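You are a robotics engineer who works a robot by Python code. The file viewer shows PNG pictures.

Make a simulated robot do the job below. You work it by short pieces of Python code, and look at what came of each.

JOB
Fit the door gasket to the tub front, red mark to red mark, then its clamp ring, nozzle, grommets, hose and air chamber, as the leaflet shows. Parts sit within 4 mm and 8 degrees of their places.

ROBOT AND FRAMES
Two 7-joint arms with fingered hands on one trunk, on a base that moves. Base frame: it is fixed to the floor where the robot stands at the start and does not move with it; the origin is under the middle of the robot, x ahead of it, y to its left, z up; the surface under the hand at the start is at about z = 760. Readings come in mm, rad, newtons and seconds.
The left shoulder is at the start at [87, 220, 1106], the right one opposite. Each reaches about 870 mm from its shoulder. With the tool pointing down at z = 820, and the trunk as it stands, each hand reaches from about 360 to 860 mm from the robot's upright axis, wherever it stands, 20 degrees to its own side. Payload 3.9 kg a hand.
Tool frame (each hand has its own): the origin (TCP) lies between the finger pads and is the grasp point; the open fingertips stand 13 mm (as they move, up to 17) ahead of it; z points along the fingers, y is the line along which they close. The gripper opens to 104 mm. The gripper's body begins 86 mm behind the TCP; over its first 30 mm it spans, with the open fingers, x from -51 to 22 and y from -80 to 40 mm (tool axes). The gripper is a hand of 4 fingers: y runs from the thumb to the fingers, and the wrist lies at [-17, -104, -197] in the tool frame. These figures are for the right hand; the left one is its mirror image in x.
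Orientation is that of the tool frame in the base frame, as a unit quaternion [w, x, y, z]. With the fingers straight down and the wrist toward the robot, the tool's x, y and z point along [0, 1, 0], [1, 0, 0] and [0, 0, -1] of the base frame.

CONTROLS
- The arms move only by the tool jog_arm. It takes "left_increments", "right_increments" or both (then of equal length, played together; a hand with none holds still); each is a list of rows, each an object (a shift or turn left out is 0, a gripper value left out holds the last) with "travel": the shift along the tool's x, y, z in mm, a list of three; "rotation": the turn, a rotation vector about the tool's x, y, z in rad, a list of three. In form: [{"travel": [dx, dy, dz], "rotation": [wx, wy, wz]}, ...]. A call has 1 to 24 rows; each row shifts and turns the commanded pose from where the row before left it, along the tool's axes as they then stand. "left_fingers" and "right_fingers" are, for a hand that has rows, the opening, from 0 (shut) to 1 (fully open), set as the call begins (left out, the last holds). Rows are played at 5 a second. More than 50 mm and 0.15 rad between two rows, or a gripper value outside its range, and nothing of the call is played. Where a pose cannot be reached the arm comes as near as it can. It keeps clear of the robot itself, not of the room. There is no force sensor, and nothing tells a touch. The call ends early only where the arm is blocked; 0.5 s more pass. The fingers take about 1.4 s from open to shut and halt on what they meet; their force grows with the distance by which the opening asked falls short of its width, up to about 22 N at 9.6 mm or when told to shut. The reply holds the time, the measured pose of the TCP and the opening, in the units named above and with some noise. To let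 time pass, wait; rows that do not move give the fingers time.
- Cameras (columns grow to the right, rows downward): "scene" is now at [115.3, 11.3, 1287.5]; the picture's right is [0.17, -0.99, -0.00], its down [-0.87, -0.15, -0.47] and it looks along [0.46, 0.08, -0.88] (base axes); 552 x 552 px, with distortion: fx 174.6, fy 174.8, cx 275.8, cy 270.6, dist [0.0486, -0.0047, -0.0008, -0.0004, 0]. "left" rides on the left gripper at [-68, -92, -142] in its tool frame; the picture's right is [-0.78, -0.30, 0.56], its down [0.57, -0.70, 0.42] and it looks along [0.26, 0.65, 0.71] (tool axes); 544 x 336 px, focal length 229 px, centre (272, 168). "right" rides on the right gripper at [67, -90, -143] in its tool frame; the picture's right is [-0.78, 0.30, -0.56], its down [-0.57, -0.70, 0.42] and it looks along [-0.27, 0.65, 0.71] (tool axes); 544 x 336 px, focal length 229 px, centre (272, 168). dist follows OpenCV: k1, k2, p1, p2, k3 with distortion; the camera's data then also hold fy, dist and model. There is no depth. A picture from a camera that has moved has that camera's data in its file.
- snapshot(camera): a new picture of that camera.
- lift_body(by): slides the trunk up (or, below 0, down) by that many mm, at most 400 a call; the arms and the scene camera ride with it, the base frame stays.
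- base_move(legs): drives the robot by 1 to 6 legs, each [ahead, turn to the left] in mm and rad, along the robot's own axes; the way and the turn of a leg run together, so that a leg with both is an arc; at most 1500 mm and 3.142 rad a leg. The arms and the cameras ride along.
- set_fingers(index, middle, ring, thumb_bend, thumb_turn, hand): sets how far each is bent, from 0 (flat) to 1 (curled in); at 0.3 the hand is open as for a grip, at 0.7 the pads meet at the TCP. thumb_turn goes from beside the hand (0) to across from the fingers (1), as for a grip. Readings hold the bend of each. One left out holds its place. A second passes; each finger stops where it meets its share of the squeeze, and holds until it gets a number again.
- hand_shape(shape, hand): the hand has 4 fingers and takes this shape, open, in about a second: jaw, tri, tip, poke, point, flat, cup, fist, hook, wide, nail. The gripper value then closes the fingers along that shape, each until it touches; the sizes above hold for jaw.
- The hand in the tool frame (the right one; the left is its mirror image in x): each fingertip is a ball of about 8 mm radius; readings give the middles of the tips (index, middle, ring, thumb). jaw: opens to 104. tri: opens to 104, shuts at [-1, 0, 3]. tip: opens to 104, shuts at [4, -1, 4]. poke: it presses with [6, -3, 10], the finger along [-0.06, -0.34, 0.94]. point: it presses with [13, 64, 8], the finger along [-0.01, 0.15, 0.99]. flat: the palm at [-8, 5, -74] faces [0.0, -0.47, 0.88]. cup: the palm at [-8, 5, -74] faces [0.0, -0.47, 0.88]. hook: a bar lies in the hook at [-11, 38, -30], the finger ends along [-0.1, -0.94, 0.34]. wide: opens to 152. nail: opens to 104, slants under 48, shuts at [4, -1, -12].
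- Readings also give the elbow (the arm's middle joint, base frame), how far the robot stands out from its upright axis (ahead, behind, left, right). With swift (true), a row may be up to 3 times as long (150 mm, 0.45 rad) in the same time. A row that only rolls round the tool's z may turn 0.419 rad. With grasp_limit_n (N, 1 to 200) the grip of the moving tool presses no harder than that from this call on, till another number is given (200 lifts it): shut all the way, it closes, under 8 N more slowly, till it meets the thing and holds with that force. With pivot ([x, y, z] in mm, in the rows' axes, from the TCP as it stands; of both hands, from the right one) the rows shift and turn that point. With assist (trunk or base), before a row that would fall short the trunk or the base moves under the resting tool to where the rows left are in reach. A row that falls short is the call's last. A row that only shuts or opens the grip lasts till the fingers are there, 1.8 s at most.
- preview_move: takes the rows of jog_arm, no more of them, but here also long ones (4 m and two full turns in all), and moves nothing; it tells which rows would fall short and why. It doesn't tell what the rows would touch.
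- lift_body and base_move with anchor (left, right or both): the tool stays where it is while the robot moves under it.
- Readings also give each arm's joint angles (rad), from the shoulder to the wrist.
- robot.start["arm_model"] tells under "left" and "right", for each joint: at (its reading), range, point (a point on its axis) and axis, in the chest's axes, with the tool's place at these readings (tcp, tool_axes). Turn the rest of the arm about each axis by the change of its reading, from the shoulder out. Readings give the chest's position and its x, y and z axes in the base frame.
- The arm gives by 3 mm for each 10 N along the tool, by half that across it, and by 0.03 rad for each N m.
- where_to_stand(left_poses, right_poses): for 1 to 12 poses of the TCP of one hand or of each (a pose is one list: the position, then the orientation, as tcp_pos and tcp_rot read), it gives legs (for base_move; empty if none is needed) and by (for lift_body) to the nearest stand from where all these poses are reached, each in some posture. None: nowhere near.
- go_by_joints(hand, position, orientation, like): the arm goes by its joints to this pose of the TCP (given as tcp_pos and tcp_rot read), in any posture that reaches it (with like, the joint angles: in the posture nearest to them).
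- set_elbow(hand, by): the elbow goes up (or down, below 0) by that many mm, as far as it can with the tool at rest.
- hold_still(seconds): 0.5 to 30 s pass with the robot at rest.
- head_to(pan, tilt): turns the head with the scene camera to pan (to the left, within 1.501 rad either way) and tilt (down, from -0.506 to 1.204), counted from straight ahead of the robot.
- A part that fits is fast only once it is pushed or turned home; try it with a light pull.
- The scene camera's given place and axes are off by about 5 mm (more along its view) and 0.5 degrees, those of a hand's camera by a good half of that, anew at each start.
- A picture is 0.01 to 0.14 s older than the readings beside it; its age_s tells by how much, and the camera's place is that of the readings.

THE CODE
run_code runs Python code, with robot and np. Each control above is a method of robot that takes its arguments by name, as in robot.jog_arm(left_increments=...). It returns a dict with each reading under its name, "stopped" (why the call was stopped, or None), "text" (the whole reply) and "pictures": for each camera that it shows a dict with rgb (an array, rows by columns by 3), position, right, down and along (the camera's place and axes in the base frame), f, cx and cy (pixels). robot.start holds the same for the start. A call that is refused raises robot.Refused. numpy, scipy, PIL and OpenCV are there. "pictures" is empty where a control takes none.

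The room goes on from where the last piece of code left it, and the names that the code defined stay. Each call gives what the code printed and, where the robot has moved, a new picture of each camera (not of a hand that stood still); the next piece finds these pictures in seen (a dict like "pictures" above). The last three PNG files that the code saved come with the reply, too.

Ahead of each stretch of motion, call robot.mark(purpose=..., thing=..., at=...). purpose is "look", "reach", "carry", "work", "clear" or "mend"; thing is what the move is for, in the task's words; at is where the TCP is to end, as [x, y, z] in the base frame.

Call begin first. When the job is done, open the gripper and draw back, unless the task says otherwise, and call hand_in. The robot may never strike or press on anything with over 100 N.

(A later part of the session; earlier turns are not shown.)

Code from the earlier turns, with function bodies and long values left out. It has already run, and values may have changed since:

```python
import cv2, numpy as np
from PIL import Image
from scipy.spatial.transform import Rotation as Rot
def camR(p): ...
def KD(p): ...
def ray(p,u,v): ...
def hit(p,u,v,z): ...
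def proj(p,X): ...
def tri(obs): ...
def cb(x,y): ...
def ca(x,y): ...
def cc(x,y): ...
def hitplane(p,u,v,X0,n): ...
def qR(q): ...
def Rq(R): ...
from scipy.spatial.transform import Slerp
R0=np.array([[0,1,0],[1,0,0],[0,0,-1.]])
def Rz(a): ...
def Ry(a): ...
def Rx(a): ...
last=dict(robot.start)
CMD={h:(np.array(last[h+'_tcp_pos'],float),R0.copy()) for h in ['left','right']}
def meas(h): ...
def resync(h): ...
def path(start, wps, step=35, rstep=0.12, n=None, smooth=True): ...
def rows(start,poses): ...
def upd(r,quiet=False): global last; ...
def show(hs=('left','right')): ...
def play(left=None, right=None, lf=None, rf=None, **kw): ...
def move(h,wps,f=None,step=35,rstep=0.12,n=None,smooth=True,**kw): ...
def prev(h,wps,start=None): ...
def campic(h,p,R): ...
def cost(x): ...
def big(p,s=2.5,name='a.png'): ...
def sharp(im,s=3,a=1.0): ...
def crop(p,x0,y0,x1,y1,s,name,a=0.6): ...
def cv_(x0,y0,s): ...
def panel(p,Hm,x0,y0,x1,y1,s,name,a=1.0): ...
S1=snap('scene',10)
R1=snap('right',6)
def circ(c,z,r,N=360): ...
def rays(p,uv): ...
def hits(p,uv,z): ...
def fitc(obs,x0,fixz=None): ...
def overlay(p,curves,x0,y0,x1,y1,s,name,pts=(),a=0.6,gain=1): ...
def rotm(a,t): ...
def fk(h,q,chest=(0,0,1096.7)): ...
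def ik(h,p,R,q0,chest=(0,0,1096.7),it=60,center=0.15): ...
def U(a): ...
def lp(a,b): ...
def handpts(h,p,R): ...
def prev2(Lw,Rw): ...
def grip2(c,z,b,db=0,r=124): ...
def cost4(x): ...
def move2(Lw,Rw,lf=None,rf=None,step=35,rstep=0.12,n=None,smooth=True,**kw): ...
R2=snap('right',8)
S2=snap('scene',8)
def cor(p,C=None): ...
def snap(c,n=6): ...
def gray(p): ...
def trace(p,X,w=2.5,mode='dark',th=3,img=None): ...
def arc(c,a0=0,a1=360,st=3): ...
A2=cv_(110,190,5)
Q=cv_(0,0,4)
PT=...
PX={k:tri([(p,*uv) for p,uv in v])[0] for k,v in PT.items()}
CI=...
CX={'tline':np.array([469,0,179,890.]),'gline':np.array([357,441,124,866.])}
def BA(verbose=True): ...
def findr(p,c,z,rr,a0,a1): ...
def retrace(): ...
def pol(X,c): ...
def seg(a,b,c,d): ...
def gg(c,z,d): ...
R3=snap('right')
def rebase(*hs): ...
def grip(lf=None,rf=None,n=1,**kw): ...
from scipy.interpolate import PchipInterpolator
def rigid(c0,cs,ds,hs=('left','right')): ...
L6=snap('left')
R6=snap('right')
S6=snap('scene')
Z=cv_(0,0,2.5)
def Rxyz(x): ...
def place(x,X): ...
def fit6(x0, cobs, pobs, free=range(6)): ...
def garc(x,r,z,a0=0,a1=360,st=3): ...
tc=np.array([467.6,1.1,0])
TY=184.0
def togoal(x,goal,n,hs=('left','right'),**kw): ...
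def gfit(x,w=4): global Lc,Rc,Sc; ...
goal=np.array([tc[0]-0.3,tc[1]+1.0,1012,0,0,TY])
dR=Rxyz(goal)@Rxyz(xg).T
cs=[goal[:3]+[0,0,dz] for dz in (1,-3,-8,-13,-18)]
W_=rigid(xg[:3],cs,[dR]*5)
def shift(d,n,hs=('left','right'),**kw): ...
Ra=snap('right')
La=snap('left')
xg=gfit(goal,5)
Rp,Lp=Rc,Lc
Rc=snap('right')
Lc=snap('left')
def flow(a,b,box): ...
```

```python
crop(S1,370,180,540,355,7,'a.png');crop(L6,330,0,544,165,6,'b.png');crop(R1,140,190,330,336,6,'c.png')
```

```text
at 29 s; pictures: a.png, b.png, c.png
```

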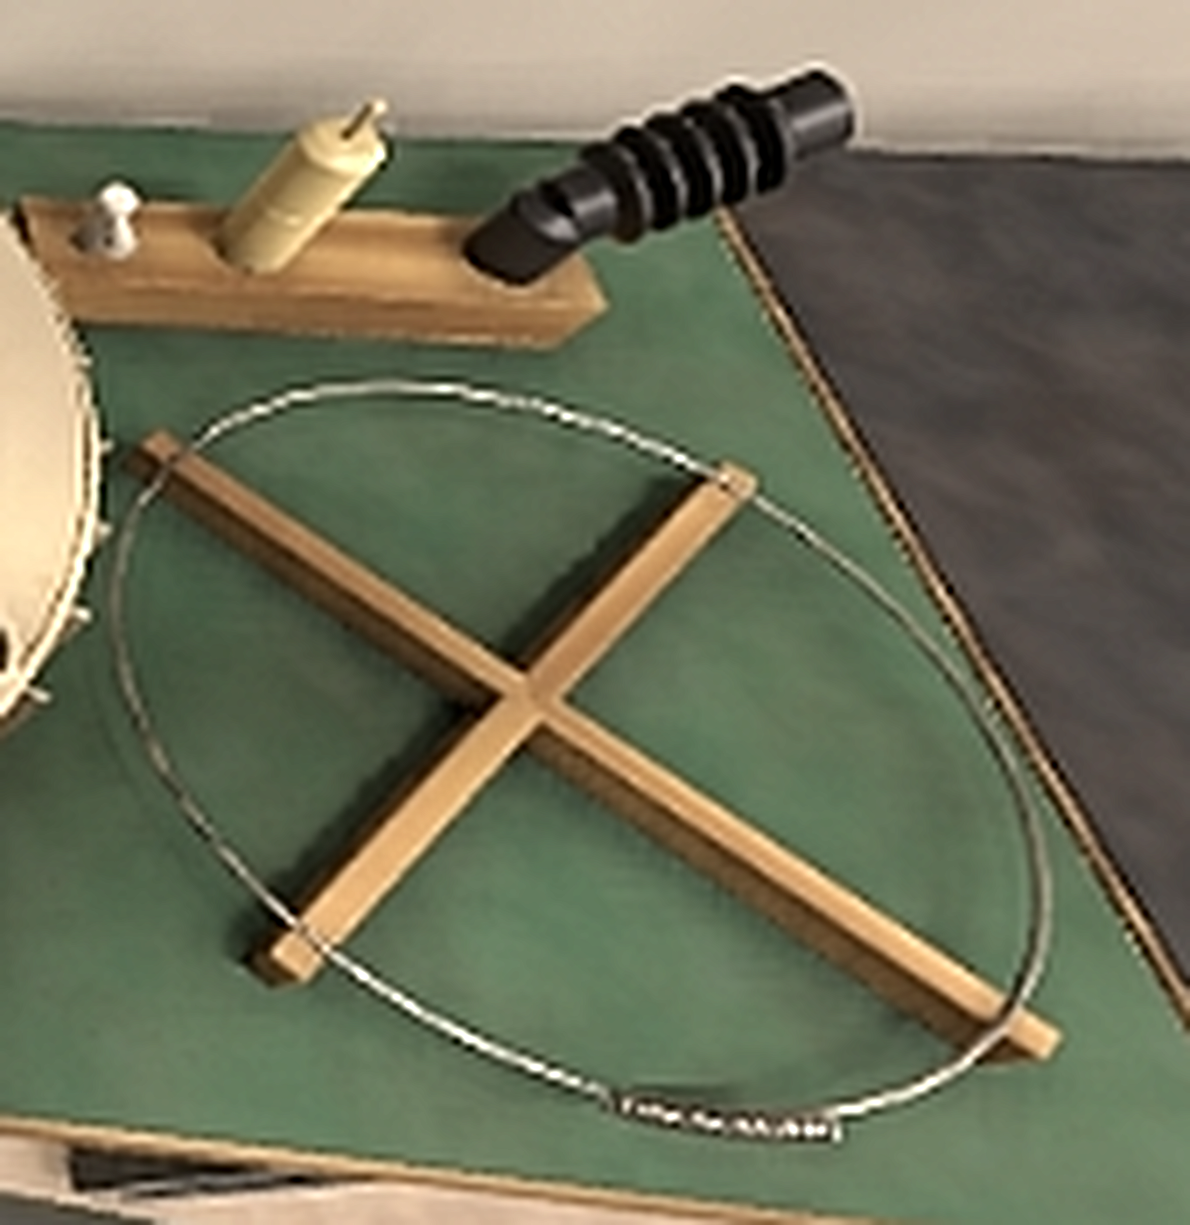

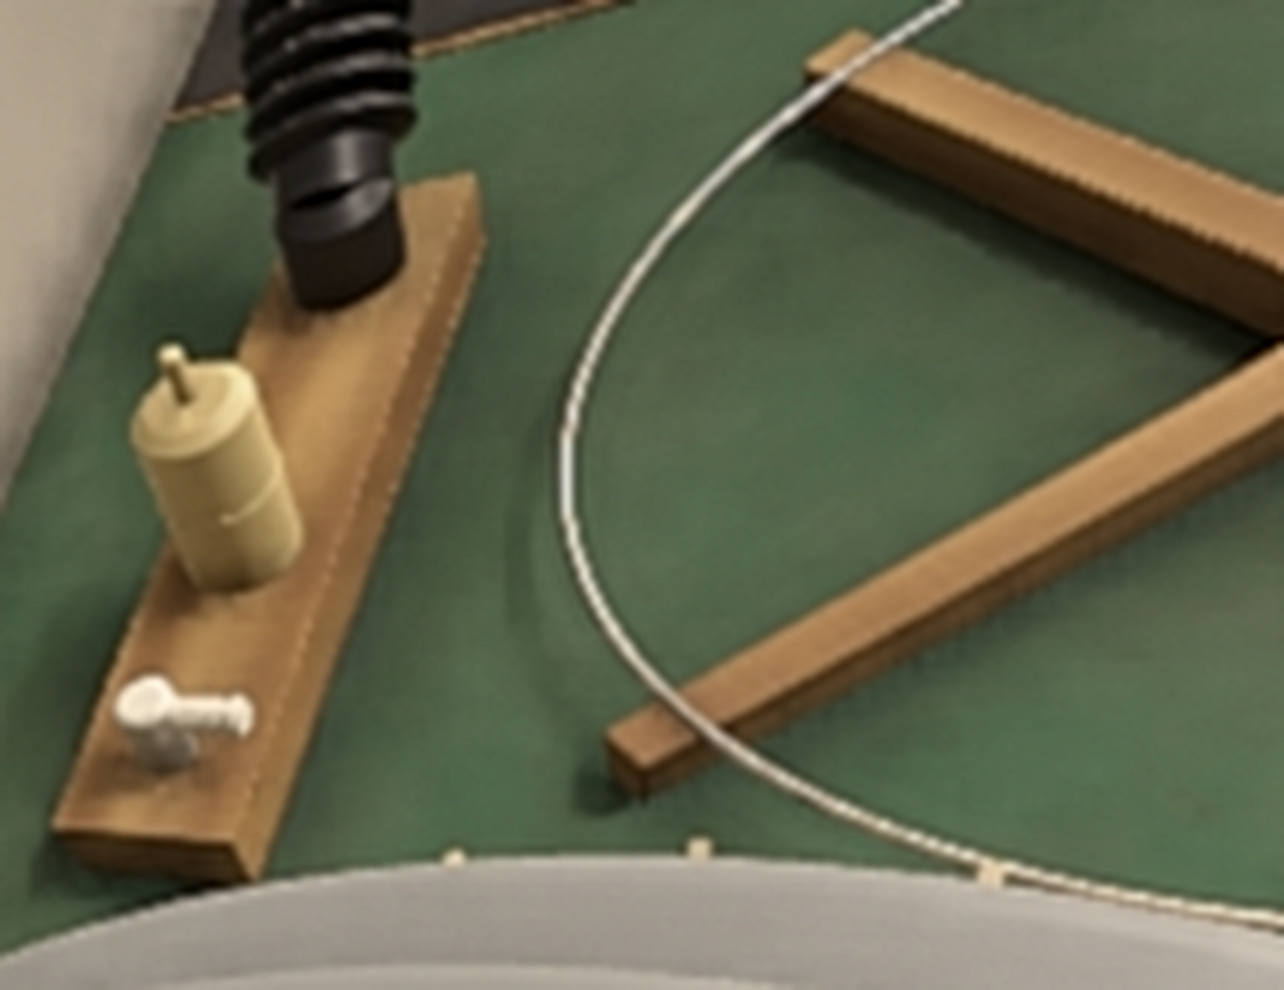

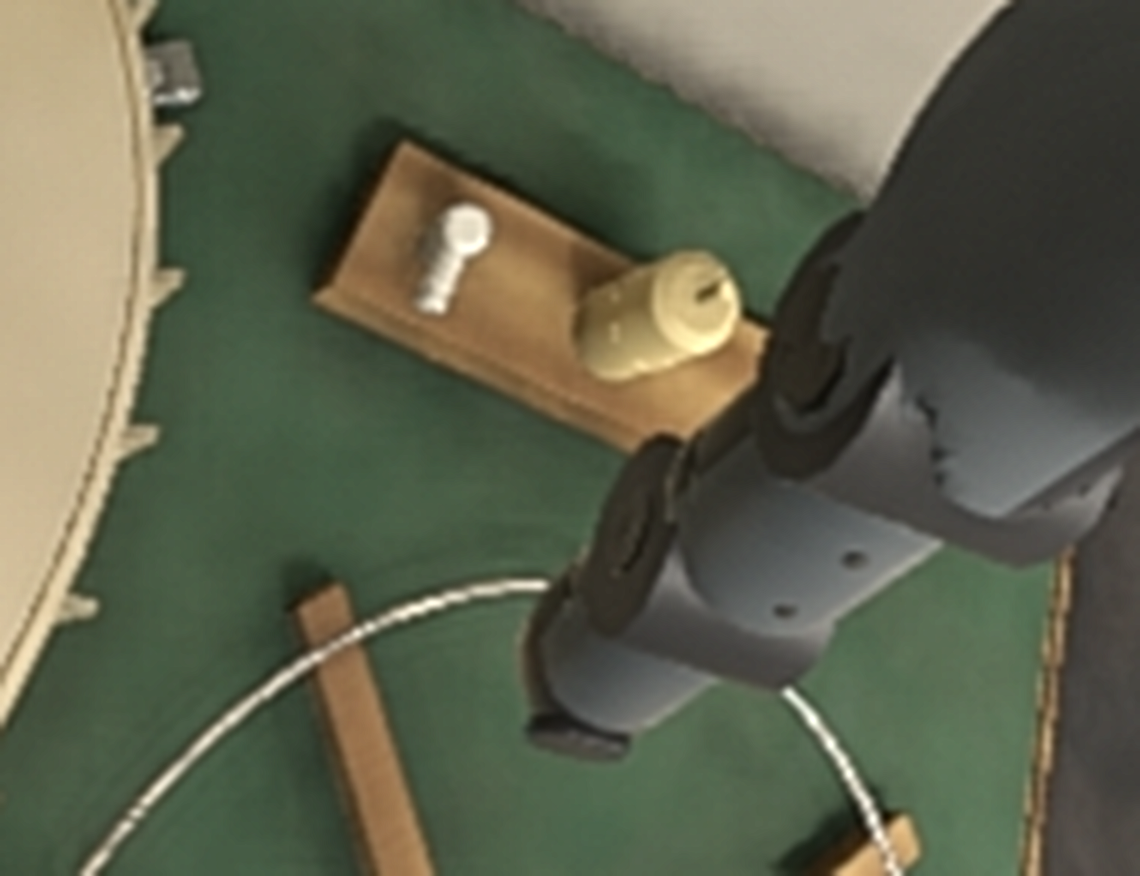

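```python
Sa=cv_(370,180,7);Lb=cv_(330,0,6);Rb=cv_(140,190,6)
PT['noz']=[(S1,Sa(118,198)),(R1,Rb(466,229)),(S2,A2(1316,190)),(L6,Lb(146,702))]
PT['chtip']=[(S1,Sa(377,106)),(R1,Rb(724,284)),(L6,Lb(171,353))]
PT['chtop']=[(S1,Sa(346,139)),(R1,Rb(697,298)),(L6,Lb(188,403))]
PT['rackNL']=[(R1,Rb(325,288)),(L6,Lb(236,840))]
PT['rackFL']=[(S1,Sa(20,203)),(R1,Rb(404,142)),(L6,Lb(53,826))]
PT['rackNR']=[(S1,Sa(607,303)),(L6,Lb(473,174))]
PT['x1']=[(S1,Sa(164,430)),(R1,Rb(339,583)),(L6,Lb(606,732))]
PT['x2']=[(S1,Sa(738,460)),(R1,Rb(903,815)),(L6,Lb(808,64))]
PT['tmark'].append((R6,Z(626,762)))
for k,v in PT.items():
    if k not in PX: PX[k]=tri([(cor(p),*uv) for p,uv in v])[0]
CI['ring']=[(S1,[Sa(*a) for a in [(115,600),(140,500),(250,415),(400,386),(600,422),(850,565),(1000,730),(1043,880),(1000,1030),(900,1100),(520,1070),(380,995),(220,845)]]),(L6,[Lb(*a) for a in [(950,5),(720,175),(590,360),(567,480),(620,640),(780,775),(950,850)]]),(R1,[Rb(*a) for a in [(95,865),(230,720),(400,612),(540,583),(800,705),(890,860)]])]
CX['ring']=fitc([(cor(p),uv) for p,uv in CI['ring']],[440,-470,175,785])[0];print(CX['ring'])
c=CX['ring']
CI['ring']=[(S1,np.r_[trace(S1,arc(c,-35,40),1.5,'bright'),trace(S1,arc(c,60,135),1.5,'bright'),trace(S1,arc(c,155,178),1.5,'bright'),trace(S1,arc(c,240,310),1.5,'bright')]),(L6,trace(L6,arc(c,-30,40),2,'bright')),(R1,trace(R1,arc(c,20,90),2,'bright')),(S6,trace(S6,arc(c,-30,130),1.5,'bright'))]
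CI['tline'].append((R6,trace(R6,arc(CX['tline'],85,180,2),3)))
import inspect
BA()
c=CX['ring']
for a in [(612,1100),(838,1128),(530,700),(290,960),(1040,1045)]: print(pol(hit(cor(S1),*Sa(*a),c[3]),c))
for k in ('x1','x2'): print(pol(PX[k],c))
overlay(cor(S1),[arc(c)],370,180,540,355,7,'a.png');overlay(cor(L6),[arc(c)],330,0,544,165,6,'b.png')
```

```text
[ 422.8 -455.5  168.8  787.3]
{'scene': [2.39, 5.75, -1.53, -0.35, -0.33, 0.35], 'left': [-3.98, 1.87, -1.88, 0.48, -0.07, -0.03], 'right': [-1.17, -1.89, -1.45, -0.17, 0.07, -0.29]}
{'tmark': [288.2, -12.5, 882.3], 'gmark': [457.0, 322.4, 825.2], 'port': [506.4, 463.3, 841.0], 'gromF': [460.7, 44.6, 785.7], 'sockL': [317.8, 142.7, 907.5], 'lr': [594.9, 392.3, 916.4], 'lbr': [554.9, 250.1, 844.2], 'l57': [583.8, 523.7, 918.8], 'l6': [640.0, 394.7, 990.6], 'blk': [747.9, 259.4, 832.4], 'noz': [660.6, -294.5, 822.6], 'chtip': [666.8, -373.0, 881.3], 'chtop': [666.9, -373.0, 862.3], 'rackNL': [626.1, -264.5, 800.0], 'rackFL': [691.9, -265.0, 788.8], 'rackNR': [648.0, -530.5, 796.9], 'x1': [549.6, -322.3, 783.4], 'x2': [566.4, -569.7, 784.7]}
{'tline': array([467.5,   0.2, 180.9, 881.6]), 'gline': array([353.9, 449.4, 126.3, 855.9]), 'tout': array([467.6,   1.5, 238. , 880. ]), 'ring': array([ 424. , -457.1,  167.9,  786.1])}
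{'prior': 0.5, 'tmark': 0.3, 'gmark': 0.4, 'port': 1.3, 'gromF': 0.3, 'sockL': 0.7, 'lr': 0.8, 'lbr': 1.5, 'l57': 0.4, 'l6': 1.1, 'blk': 0.5, 'noz': 0.3, 'chtip': 0.6, 'chtop': 0.1, 'rackNL': 0.4, 'rackFL': 0.4, 'rackNR': 0.1, 'x1': 0.6, 'x2': 1.2, ('tline', 0): 0.3, ('tline', 1): 0.3, ('tline', 2): 0.1, ('tline', 3): 0.2, ('tline', 4): 0.3, ('tline', 5): 0.3, ('gline', 0): 0.2, ('gline', 1): 0.1, ('gline', 2): 0.2, ('gline', 3): 0.6, ('gline', 4): 0.2, ('gline', 5): 0.2, ('gline', 6): 0.1, ('ring', 0): 0.2, ('ring', 1): 0.1, ('ring', 2): 0.1, ('ring', 3): 0.2, 'kn': 1.0}
(170.8, 173.1, 786.1)
(173.0, -162.7, 786.1)
(6.1, 123.1, 786.1)
(183.2, 138.4, 786.1)
(177.5, -133.1, 786.1)
(184.2, 47.0, 783.4)
(181.6, -38.3, 784.7)
at 29 s; pictures: a.png, b.png
```

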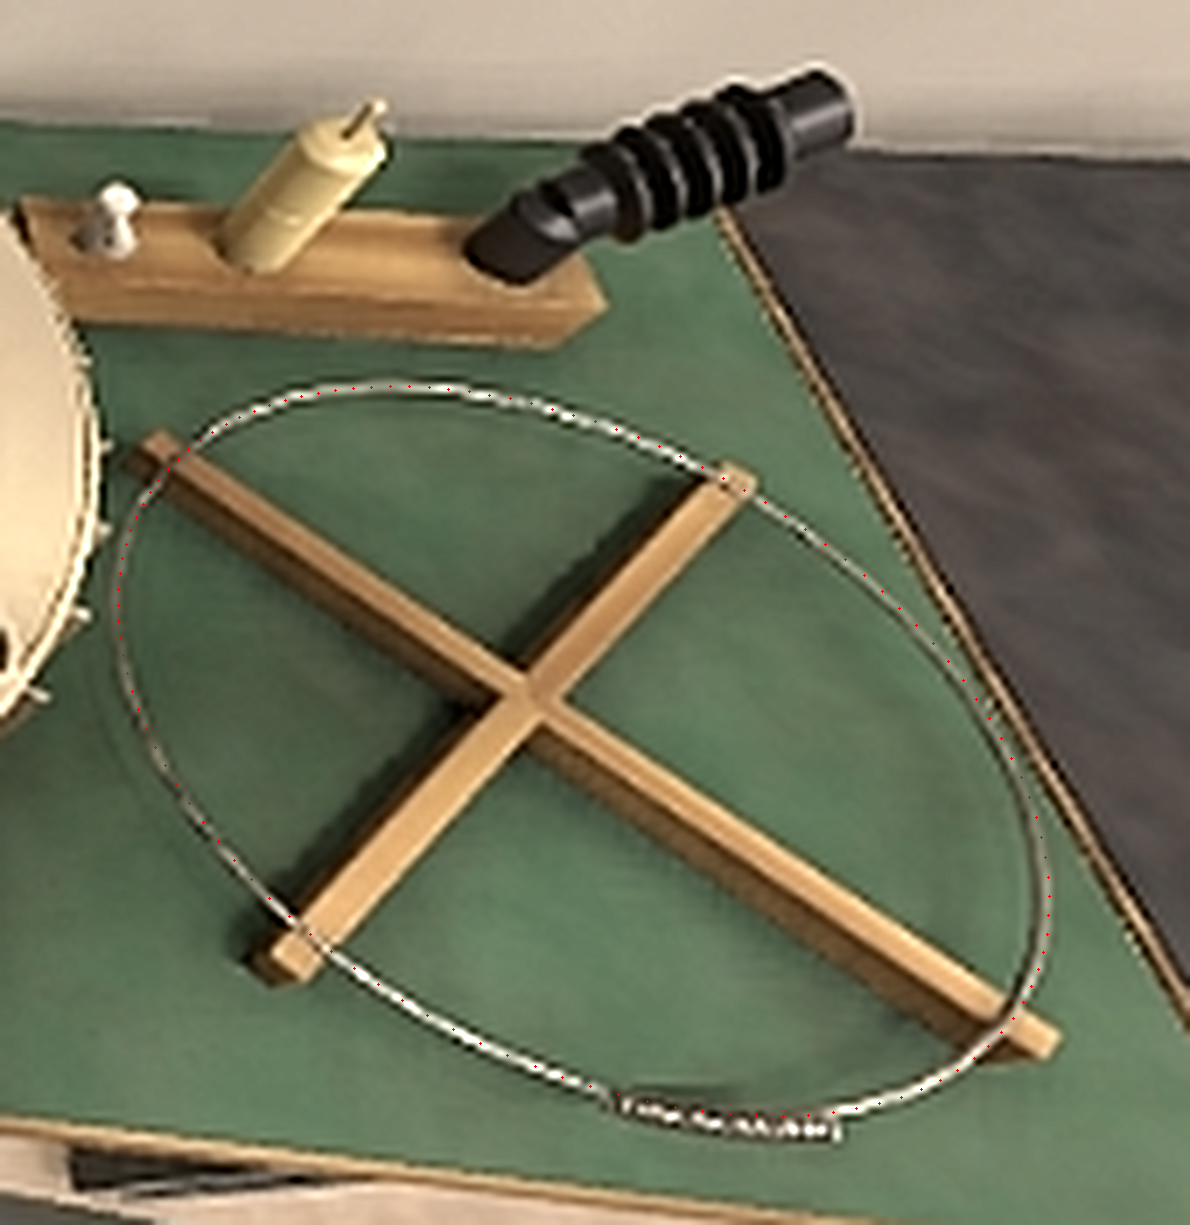

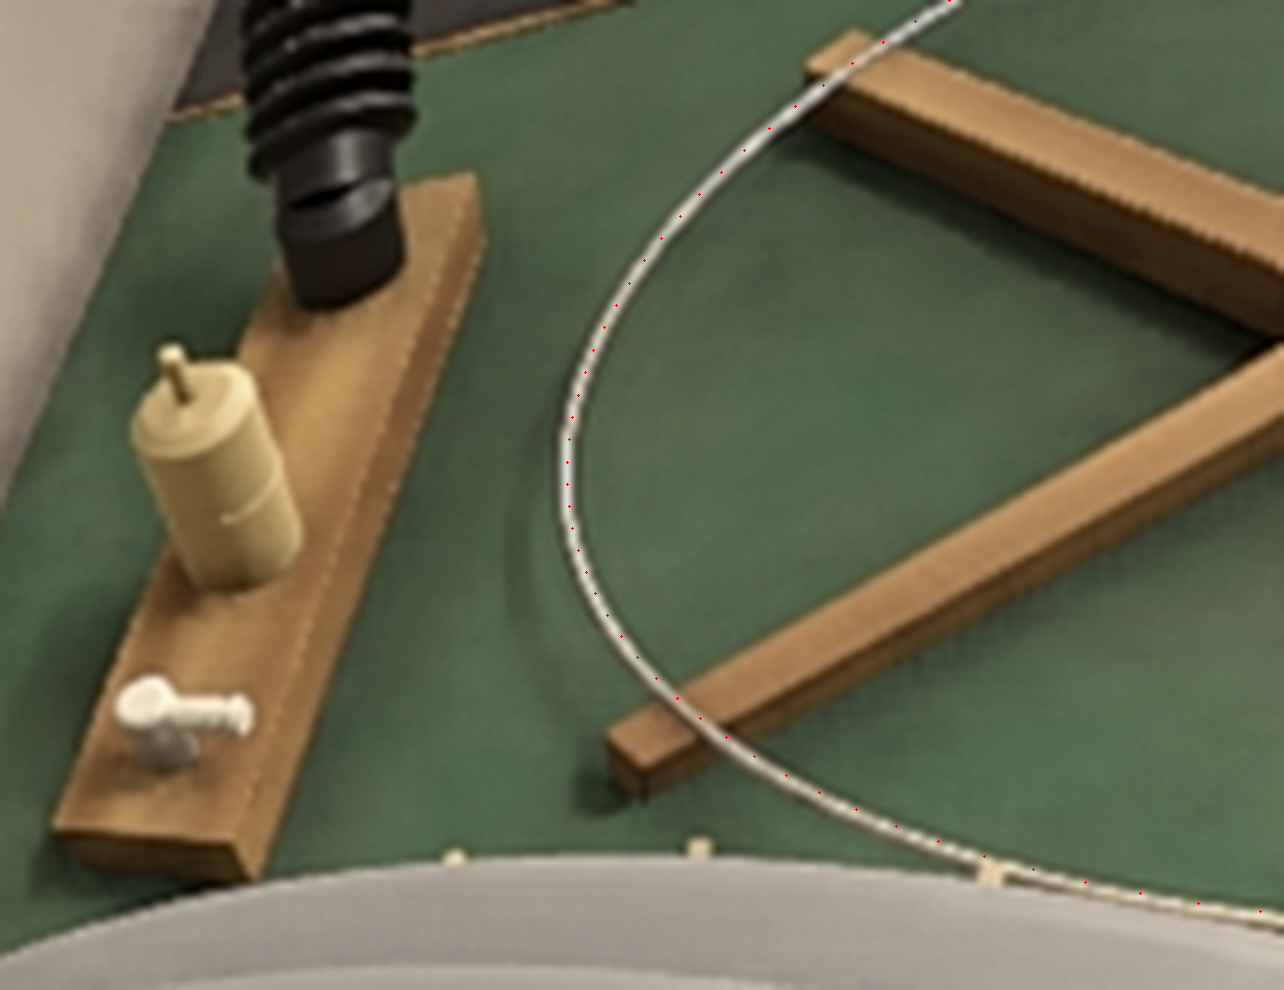

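```python
g=CX['gline']
def rz(p,uv,c):
    # ray as a curve in (r,z)
    q=cor(p);d=ray(q,*uv);t=np.linspace(50,900,3000)[:,None];X=q['position']+d*t
    return np.c_[np.linalg.norm(X[:,:2]-c[:2],axis=1),X[:,2]]
im=crop(R3,100,40,330,310,5,'a.png',0.8);Image.fromarray((255*(im/255.)**0.7).astype(np.uint8)).save('a.png')
im=crop(Rc,100,30,350,320,4.5,'b.png',0.8);Image.fromarray((255*(im/255.)**0.6).astype(np.uint8)).save('b.png')
```

```text
at 29 s; pictures: a.png, b.png
```

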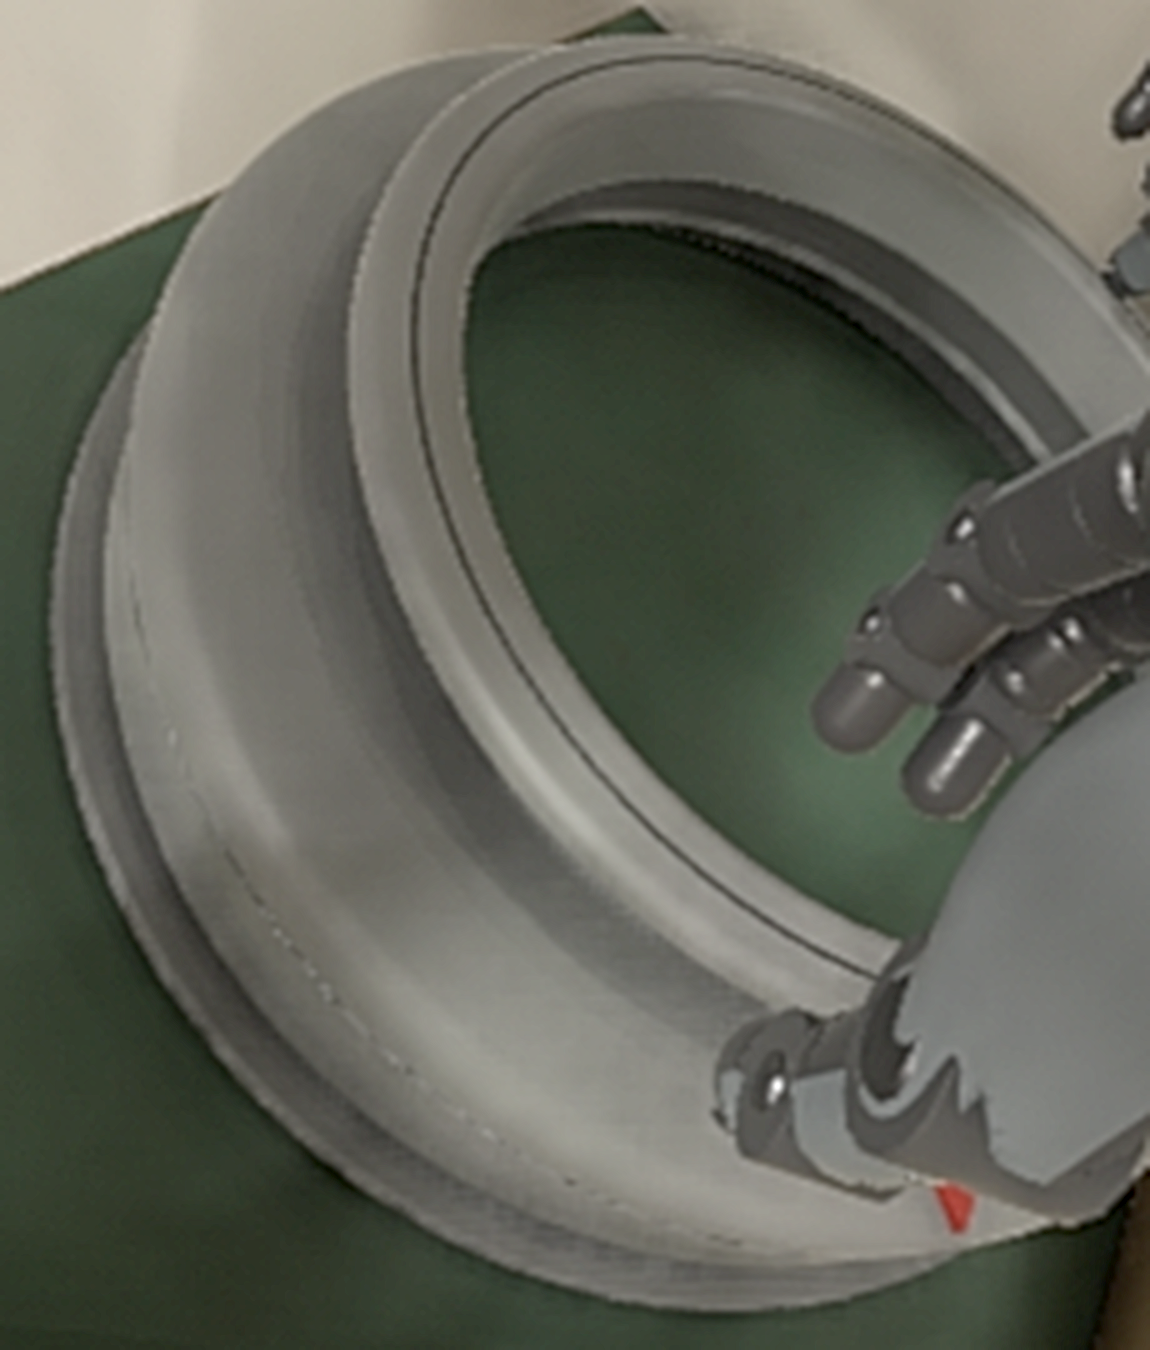

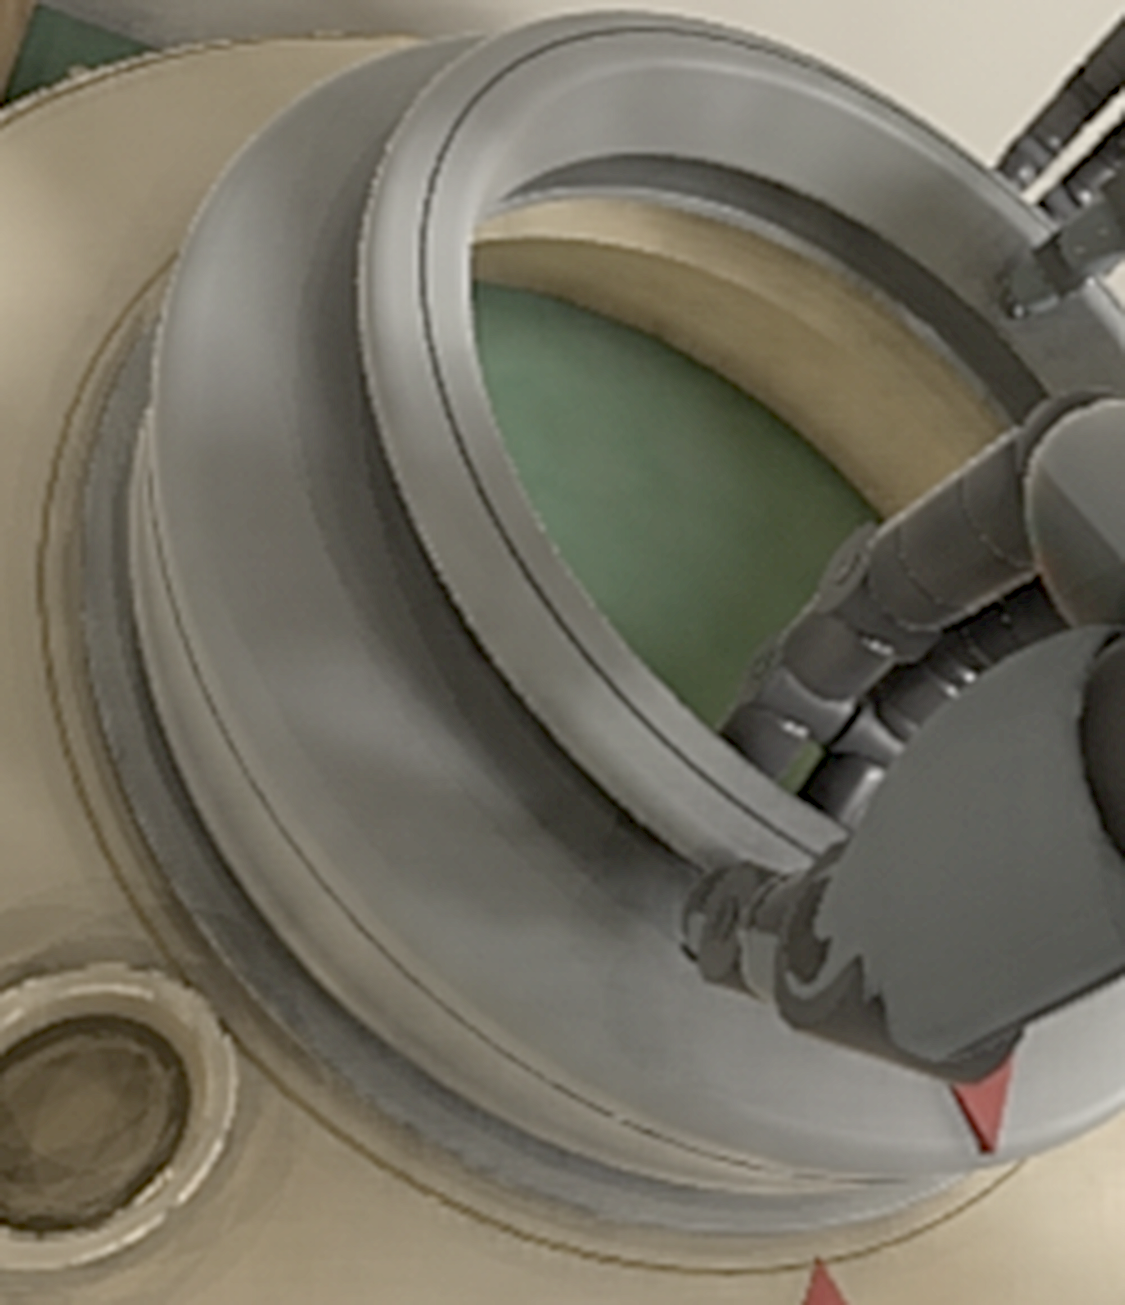

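```python
Ya=cv_(100,40,5);Yb=cv_(100,30,4.5)
g=CX['gline']
def centre(p,x,a0,a1):
    # gasket centre in this picture's own frame, by its top seam
    tr=trace(p,arc([x[0],x[1],126.2,x[2]],a0,a1,2),4)
    xx,e=fit6([x[0],x[1],x[2],0,0,0],[(p,tr,126.2,0)],[],[0,1,2]);print(xx,e);return xx
c3=centre(R3,[g[0],g[1],g[3]],110,280);cR=centre(Rc,[467,1,977],-10,145);c2=centre(R2,[g[0],g[1],g[3]],-140,40);c1=centre(S1,[g[0],g[1],g[3]],0,360)
im=np.full((1000,900,3),255,np.uint8)
def PP(r,z): return (int((r-110)*10),int(990-(z+2)*9.5))
for r_ in range(110,200,10): cv2.line(im,PP(r_,-2),PP(r_,100),(200,200,200));cv2.putText(im,str(r_),PP(r_,-1),0,0.5,(0,0,0))
for z_ in range(0,100,10): cv2.line(im,PP(110,z_),PP(200,z_),(200,200,200));cv2.putText(im,str(z_),PP(110,z_),0,0.5,(0,0,0))
def dr(p,c,uvs,col):
    for uv in uvs:
        a=rz(p,uv,c);a[:,1]-=c[2]-96;a=a[(a[:,0]<200)&(a[:,1]>-2)&(a[:,1]<100)]
        cv2.polylines(im,[np.array([PP(*b) for b in a],np.int32)],False,col,1)
dr(R3,c3,[Ya(*a) for a in [(500,50),(400,70),(300,122),(220,195),(160,305),(135,400),(105,560),(110,700),(170,880),(280,1035),(450,1170),(700,1255),(950,1250)]],(255,0,0))
dr(R3,c3,[Ya(*a) for a in [(140,340),(75,470),(50,620),(90,860),(270,1125),(700,1310)]],(0,0,255))
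dr(R3,c3,[Ya(*a) for a in [(135,610),(240,870),(330,995),(490,1135),(730,1243)]],(0,160,0))
dr(R3,c3,[Ya(*a) for a in [(470,75),(390,175),(348,350),(375,540)]],(255,0,255))
dr(Rc,cR,[Yb(*a) for a in [(450,45),(330,92),(225,175),(170,290),(153,400),(130,520),(160,720),(330,990),(600,1165),(1000,1150),(1100,1110)]],(255,120,0))
dr(Rc,cR,[Yb(*a) for a in [(160,560),(230,740),(350,905),(500,1045),(700,1155)]],(0,200,120))
dr(R2,c2,[Q(*a) for a in [(20,262),(205,322),(450,338)]],(0,100,0))
dr(R2,c2,[Q(*a) for a in [(658,130),(663,180),(640,260),(590,335)]],(200,0,100))
Image.fromarray(im).save('a.png')
```

```text
[354.4 448.8 856.2   0.    0.    0. ] 0.05
[467.9   1.7 974.4   0.    0.    0. ] 0.04
[353.8 450.7 856.2   0.    0.    0. ] 0.05
[353.  446.8 859.4   0.    0.    0. ] 0.28
at 29 s; pictures: a.png
```

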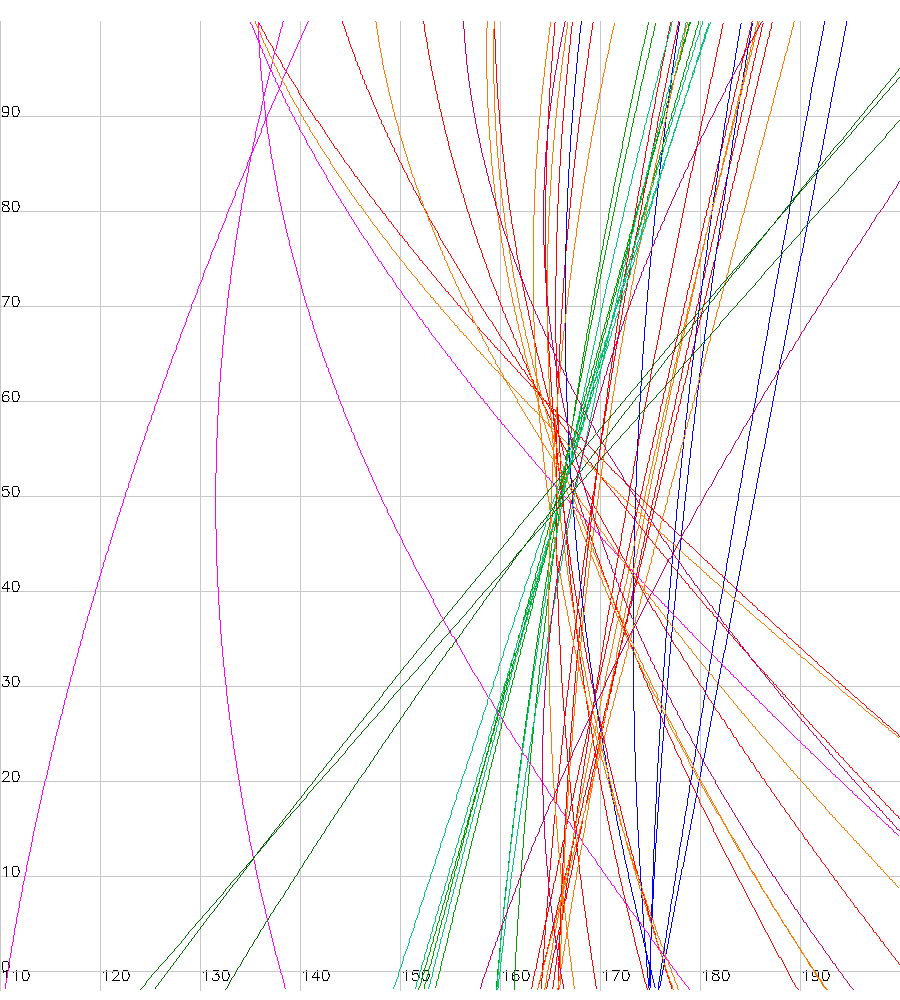

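```python
rc=np.r_[CX['ring'][:2],0];RR=168
def Rt(b,th=0): return Rz(b)@Ry(-th)@R0
def rg(c,z,th=0,aL=120,aR=-98,r=RR):
    return (np.array([c[0],c[1],z])+r*U(aL),Rt(aL-180,th)),(np.array([c[0],c[1],z])+r*U(aR),Rt(aR+180,th))
dn=210
up=[(CMD['left'][0]+[0,0,32],CMD['left'][1]),(CMD['right'][0]+[0,0,32],CMD['right'][1])]
mid=[(np.array([500,-130,1025.]),Rt(-45)),(np.array([365,-250,1025.]),Rt(25))]
sq=[up,mid,rg(rc,820+dn),rg(rc,788+dn),rg(rc,1000),rg((440,-250),1005,8),rg(tc,1000,20),rg(tc,948,20)]
prev2([s[0] for s in sq],[s[1] for s in sq])
ql=last['left_joint angles'];qr=last['right_joint angles']
for (gl,gr) in sq:
    ch=(0,0,1376.7)
    ql,e,m,pl=ik('left',*gl,ql,ch,center=0.03);qr,e2,m2,pr=ik('right',*gr,qr,ch,center=0.03)
    print('L',round(e,1),round(m,2),pl[3].round(),pl[5].round(),'R',round(e2,1),round(m2,2),pr[3].round(),pr[5].round(),'fore-fore',seg(pl[3],pl[5],pr[3],pr[5]).round(),'Lfore-Rhand',seg(pl[3],pl[5],pr[5],gr[0]).round(),'Rfore-Lhand',seg(pr[3],pr[5],pl[5],gl[0]).round())
```

```text
left hand would fall short: row 3 (row 3: the arm would meet the other arm; short by 114.0 mm and 0.122 rad; another posture of the arm reaches the last pose; with assist the robot looks for a place from which the rows are in reach)
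right hand would fall short: row 2, 3 (row 2: the arm would meet the robot's body; short by 58.0 mm and 0.157 rad; another posture of the arm reaches the last pose; with assist the robot looks for a place from which the rows are in reach)
left fingertips at the last pose, as now bent (base frame): [[382.0, 132.0, 947.0], [398.0, 142.0, 947.0], [414.0, 153.0, 950.0], [375.0, 159.0, 938.0]]
right fingertips at the last pose, as now bent (base frame): [[436.0, -148.0, 951.0], [455.0, -152.0, 951.0], [475.0, -151.0, 957.0], [440.0, -179.0, 943.0]]
L 0.0 0.78 [ 290.  279. 1185.] [ 494.   -5. 1202.] R 0.0 0.16 [ 101. -217. 1088.] [ 250.   73. 1201.] fore-fore 153.0 Lfore-Rhand 140.0 Rfore-Lhand 257.0
L 0.0 0.74 [ 288.  269. 1180.] [ 438.  -44. 1222.] R 0.4 0.02 [  41. -512. 1379.] [ 277. -310. 1221.] fore-fore 310.0 Lfore-Rhand 280.0 Rfore-Lhand 305.0
L 0.0 0.31 [ 287.  135. 1193.] [ 302. -213. 1227.] R 0.0 0.34 [ 154. -496. 1316.] [ 403. -729. 1227.] fore-fore 332.0 Lfore-Rhand 466.0 Rfore-Lhand 331.0
L 0.0 0.31 [ 288.  137. 1193.] [ 302. -213. 1195.] R 0.0 0.34 [ 169. -487. 1298.] [ 403. -729. 1195.] fore-fore 322.0 Lfore-Rhand 466.0 Rfore-Lhand 322.0
L 0.0 0.32 [ 294.  137. 1200.] [ 302. -213. 1197.] R 0.0 0.34 [ 167. -487. 1297.] [ 403. -729. 1197.] fore-fore 322.0 Lfore-Rhand 466.0 Rfore-Lhand 322.0
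L 0.0 0.33 [ 262.  363. 1201.] [ 305.   17. 1185.] R 0.0 0.72 [  85. -503. 1299.] [ 415. -548. 1185.] fore-fore 548.0 Lfore-Rhand 483.0 Rfore-Lhand 479.0
L 0.0 0.31 [ 101.  507. 1325.] [ 315.  298. 1149.] R 0.0 0.53 [ 121. -467. 1226.] [ 438. -331. 1149.] fore-fore 641.0 Lfore-Rhand 504.0 Rfore-Lhand 504.0
L 0.0 0.46 [  99.  496. 1282.] [ 315.  298. 1097.] R 0.0 0.66 [ 120. -447. 1198.] [ 438. -331. 1097.] fore-fore 641.0 Lfore-Rhand 504.0 Rfore-Lhand 504.0
at 29 s; pictures: scene
```

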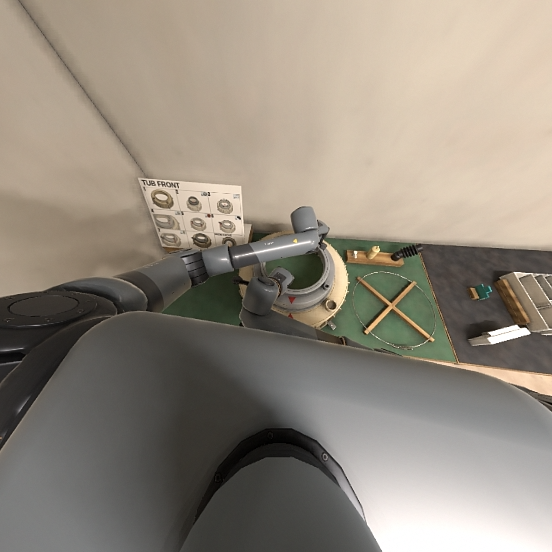

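```python
def spl(start,wps,tt,N,ease=0.45):
    Ps=np.array([start[0]]+[np.array(w[0],float) for w in wps]);Rs=Rot.from_matrix([start[1]]+[w[1] for w in wps])
    s=np.arange(1,N+1)/N;s=np.clip((1-ease)*s+ease*s*s*(3-2*s),0,1)
    P_=PchipInterpolator(tt,Ps)(s);sl=Slerp(tt,Rs)
    return [(P_[i],sl(s[i]).as_matrix()) for i in range(N)]
def chk(h,ps,start=None):
    rw=rows(start or CMD[h],ps);print(h,len(rw),'max step',round(max(np.linalg.norm(r['travel']) for r in rw),1),round(max(np.linalg.norm(r['rotation']) for r in rw),3))
pre=rg(rc,822+dn)
sL=(CMD['left'][0]+[0,0,-4],CMD['left'][1]);sR=(CMD['right'][0]+[0,0,-4],CMD['right'][1])
tt=[0,0.07,0.3,0.55,0.78,1]
WL=spl(sL,[(sL[0]+[0,0,32],sL[1]),([560,-85,1020],Rt(-38)),([500,-160,1028],Rt(-45)),([415,-245,1032],Rt(-53)),pre[0]],tt,24,0.3)
WR=spl(sR,[(sR[0]+[0,0,30],sR[1]),([410,-85,1018],Rt(5)),([455,-280,1028],Rt(38)),([445,-470,1032],Rt(62)),pre[1]],tt,24,0.3)
chk('left',WL,sL);chk('right',WR,sR)
prev2(WL,WR);print([np.round(p[0]).tolist() for p in WR[:6]])
```

```text
left 24 max step 25.5 0.029
right 24 max step 39.9 0.11
every row is in reach
left fingertips at the last pose, as now bent (base frame): [[336.0, -325.0, 1026.0], [352.0, -315.0, 1026.0], [369.0, -306.0, 1030.0], [328.0, -298.0, 1027.0]]
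right fingertips at the last pose, as now bent (base frame): [[393.0, -606.0, 1030.0], [411.0, -611.0, 1030.0], [432.0, -608.0, 1034.0], [396.0, -638.0, 1032.0]]
[[355.0, 55.0, 985.0], [355.0, 55.0, 998.0], [357.0, 50.0, 1003.0], [364.0, 34.0, 1008.0], [375.0, 8.0, 1011.0], [388.0, -24.0, 1014.0]]
at 29 s; pictures: scene
```

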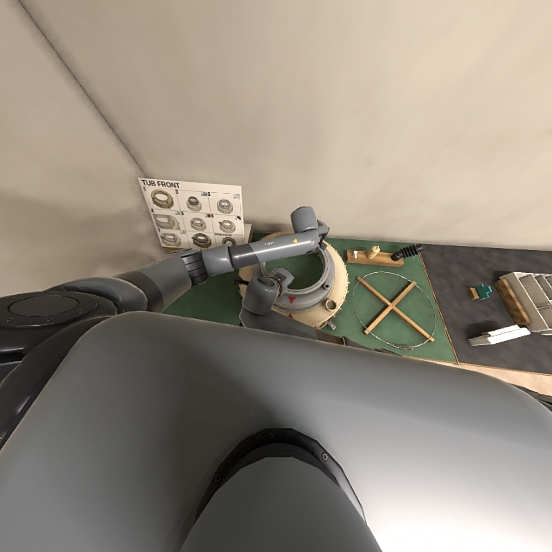

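```python
robot.mark(purpose='clear',thing='door gasket',at=[355,55,1000])
play([sL]*3,[sR]*3,lf=0.35,rf=0.35)
robot.mark(purpose='reach',thing='clamp ring',at=[float(a) for a in rg(rc,788)[1][0]])
play(WL,WR)
L7=snap('left');R7=snap('right');S7=snap('scene')
c=CX['ring']
overlay(cor(L7),[arc(c)],0,0,544,336,2.5,'a.png',gain=1.2);overlay(cor(R7),[arc(c)],0,0,544,336,2.5,'b.png',gain=1.2)
for h in ('left','right'): print(fk(h,last[h+'_joint angles'],last['chest position'])[2][[3,5]])
```

```text
left [570.8 -70.9 965.7] err [-1.6  0.1 -1.4] rot err deg [ 0.1  0.1 -0.3] w 34.5 q [0.7, 0.34, -1.08, 1.52, 0.39, -1.02, 0.6] elb [282.0, 275.0, 1175.7]
right [355.   54.7 970.9] err [-0.5  0.1  1.8] rot err deg [-0.1  0.   0.1] w 36.3 q [0.18, 0.18, -1.3, 1.89, -0.44, -1.83, 1.67] elb [135.4, -243.0, 1093.6]
left [ 338.  -311.7 1031.2] err [-2.  -0.1 -0.8] rot err deg [ 0.3  0.3 -0.1] w 34.5 q [1.01, -0.06, -1.47, 1.58, 0.47, -1.12, 0.89] elb [309.6, 137.2, 1219.7]
right [ 398.7 -623.  1032.8] err [-1.9  0.4  0.8] rot err deg [0.1 0.1 0.1] w 36.3 q [0.37, 1.4, -0.5, 0.88, 2.15, -1.62, -1.99] elb [155.6, -501.9, 1334.4]
[[ 308.9  135.  1220. ]
 [ 300.1 -214.8 1229.1]]
[[ 152.7 -501.5 1334.6]
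 [ 398.7 -730.9 1230.9]]
at 37 s; pictures: scene, right, left, a.png, b.png
```

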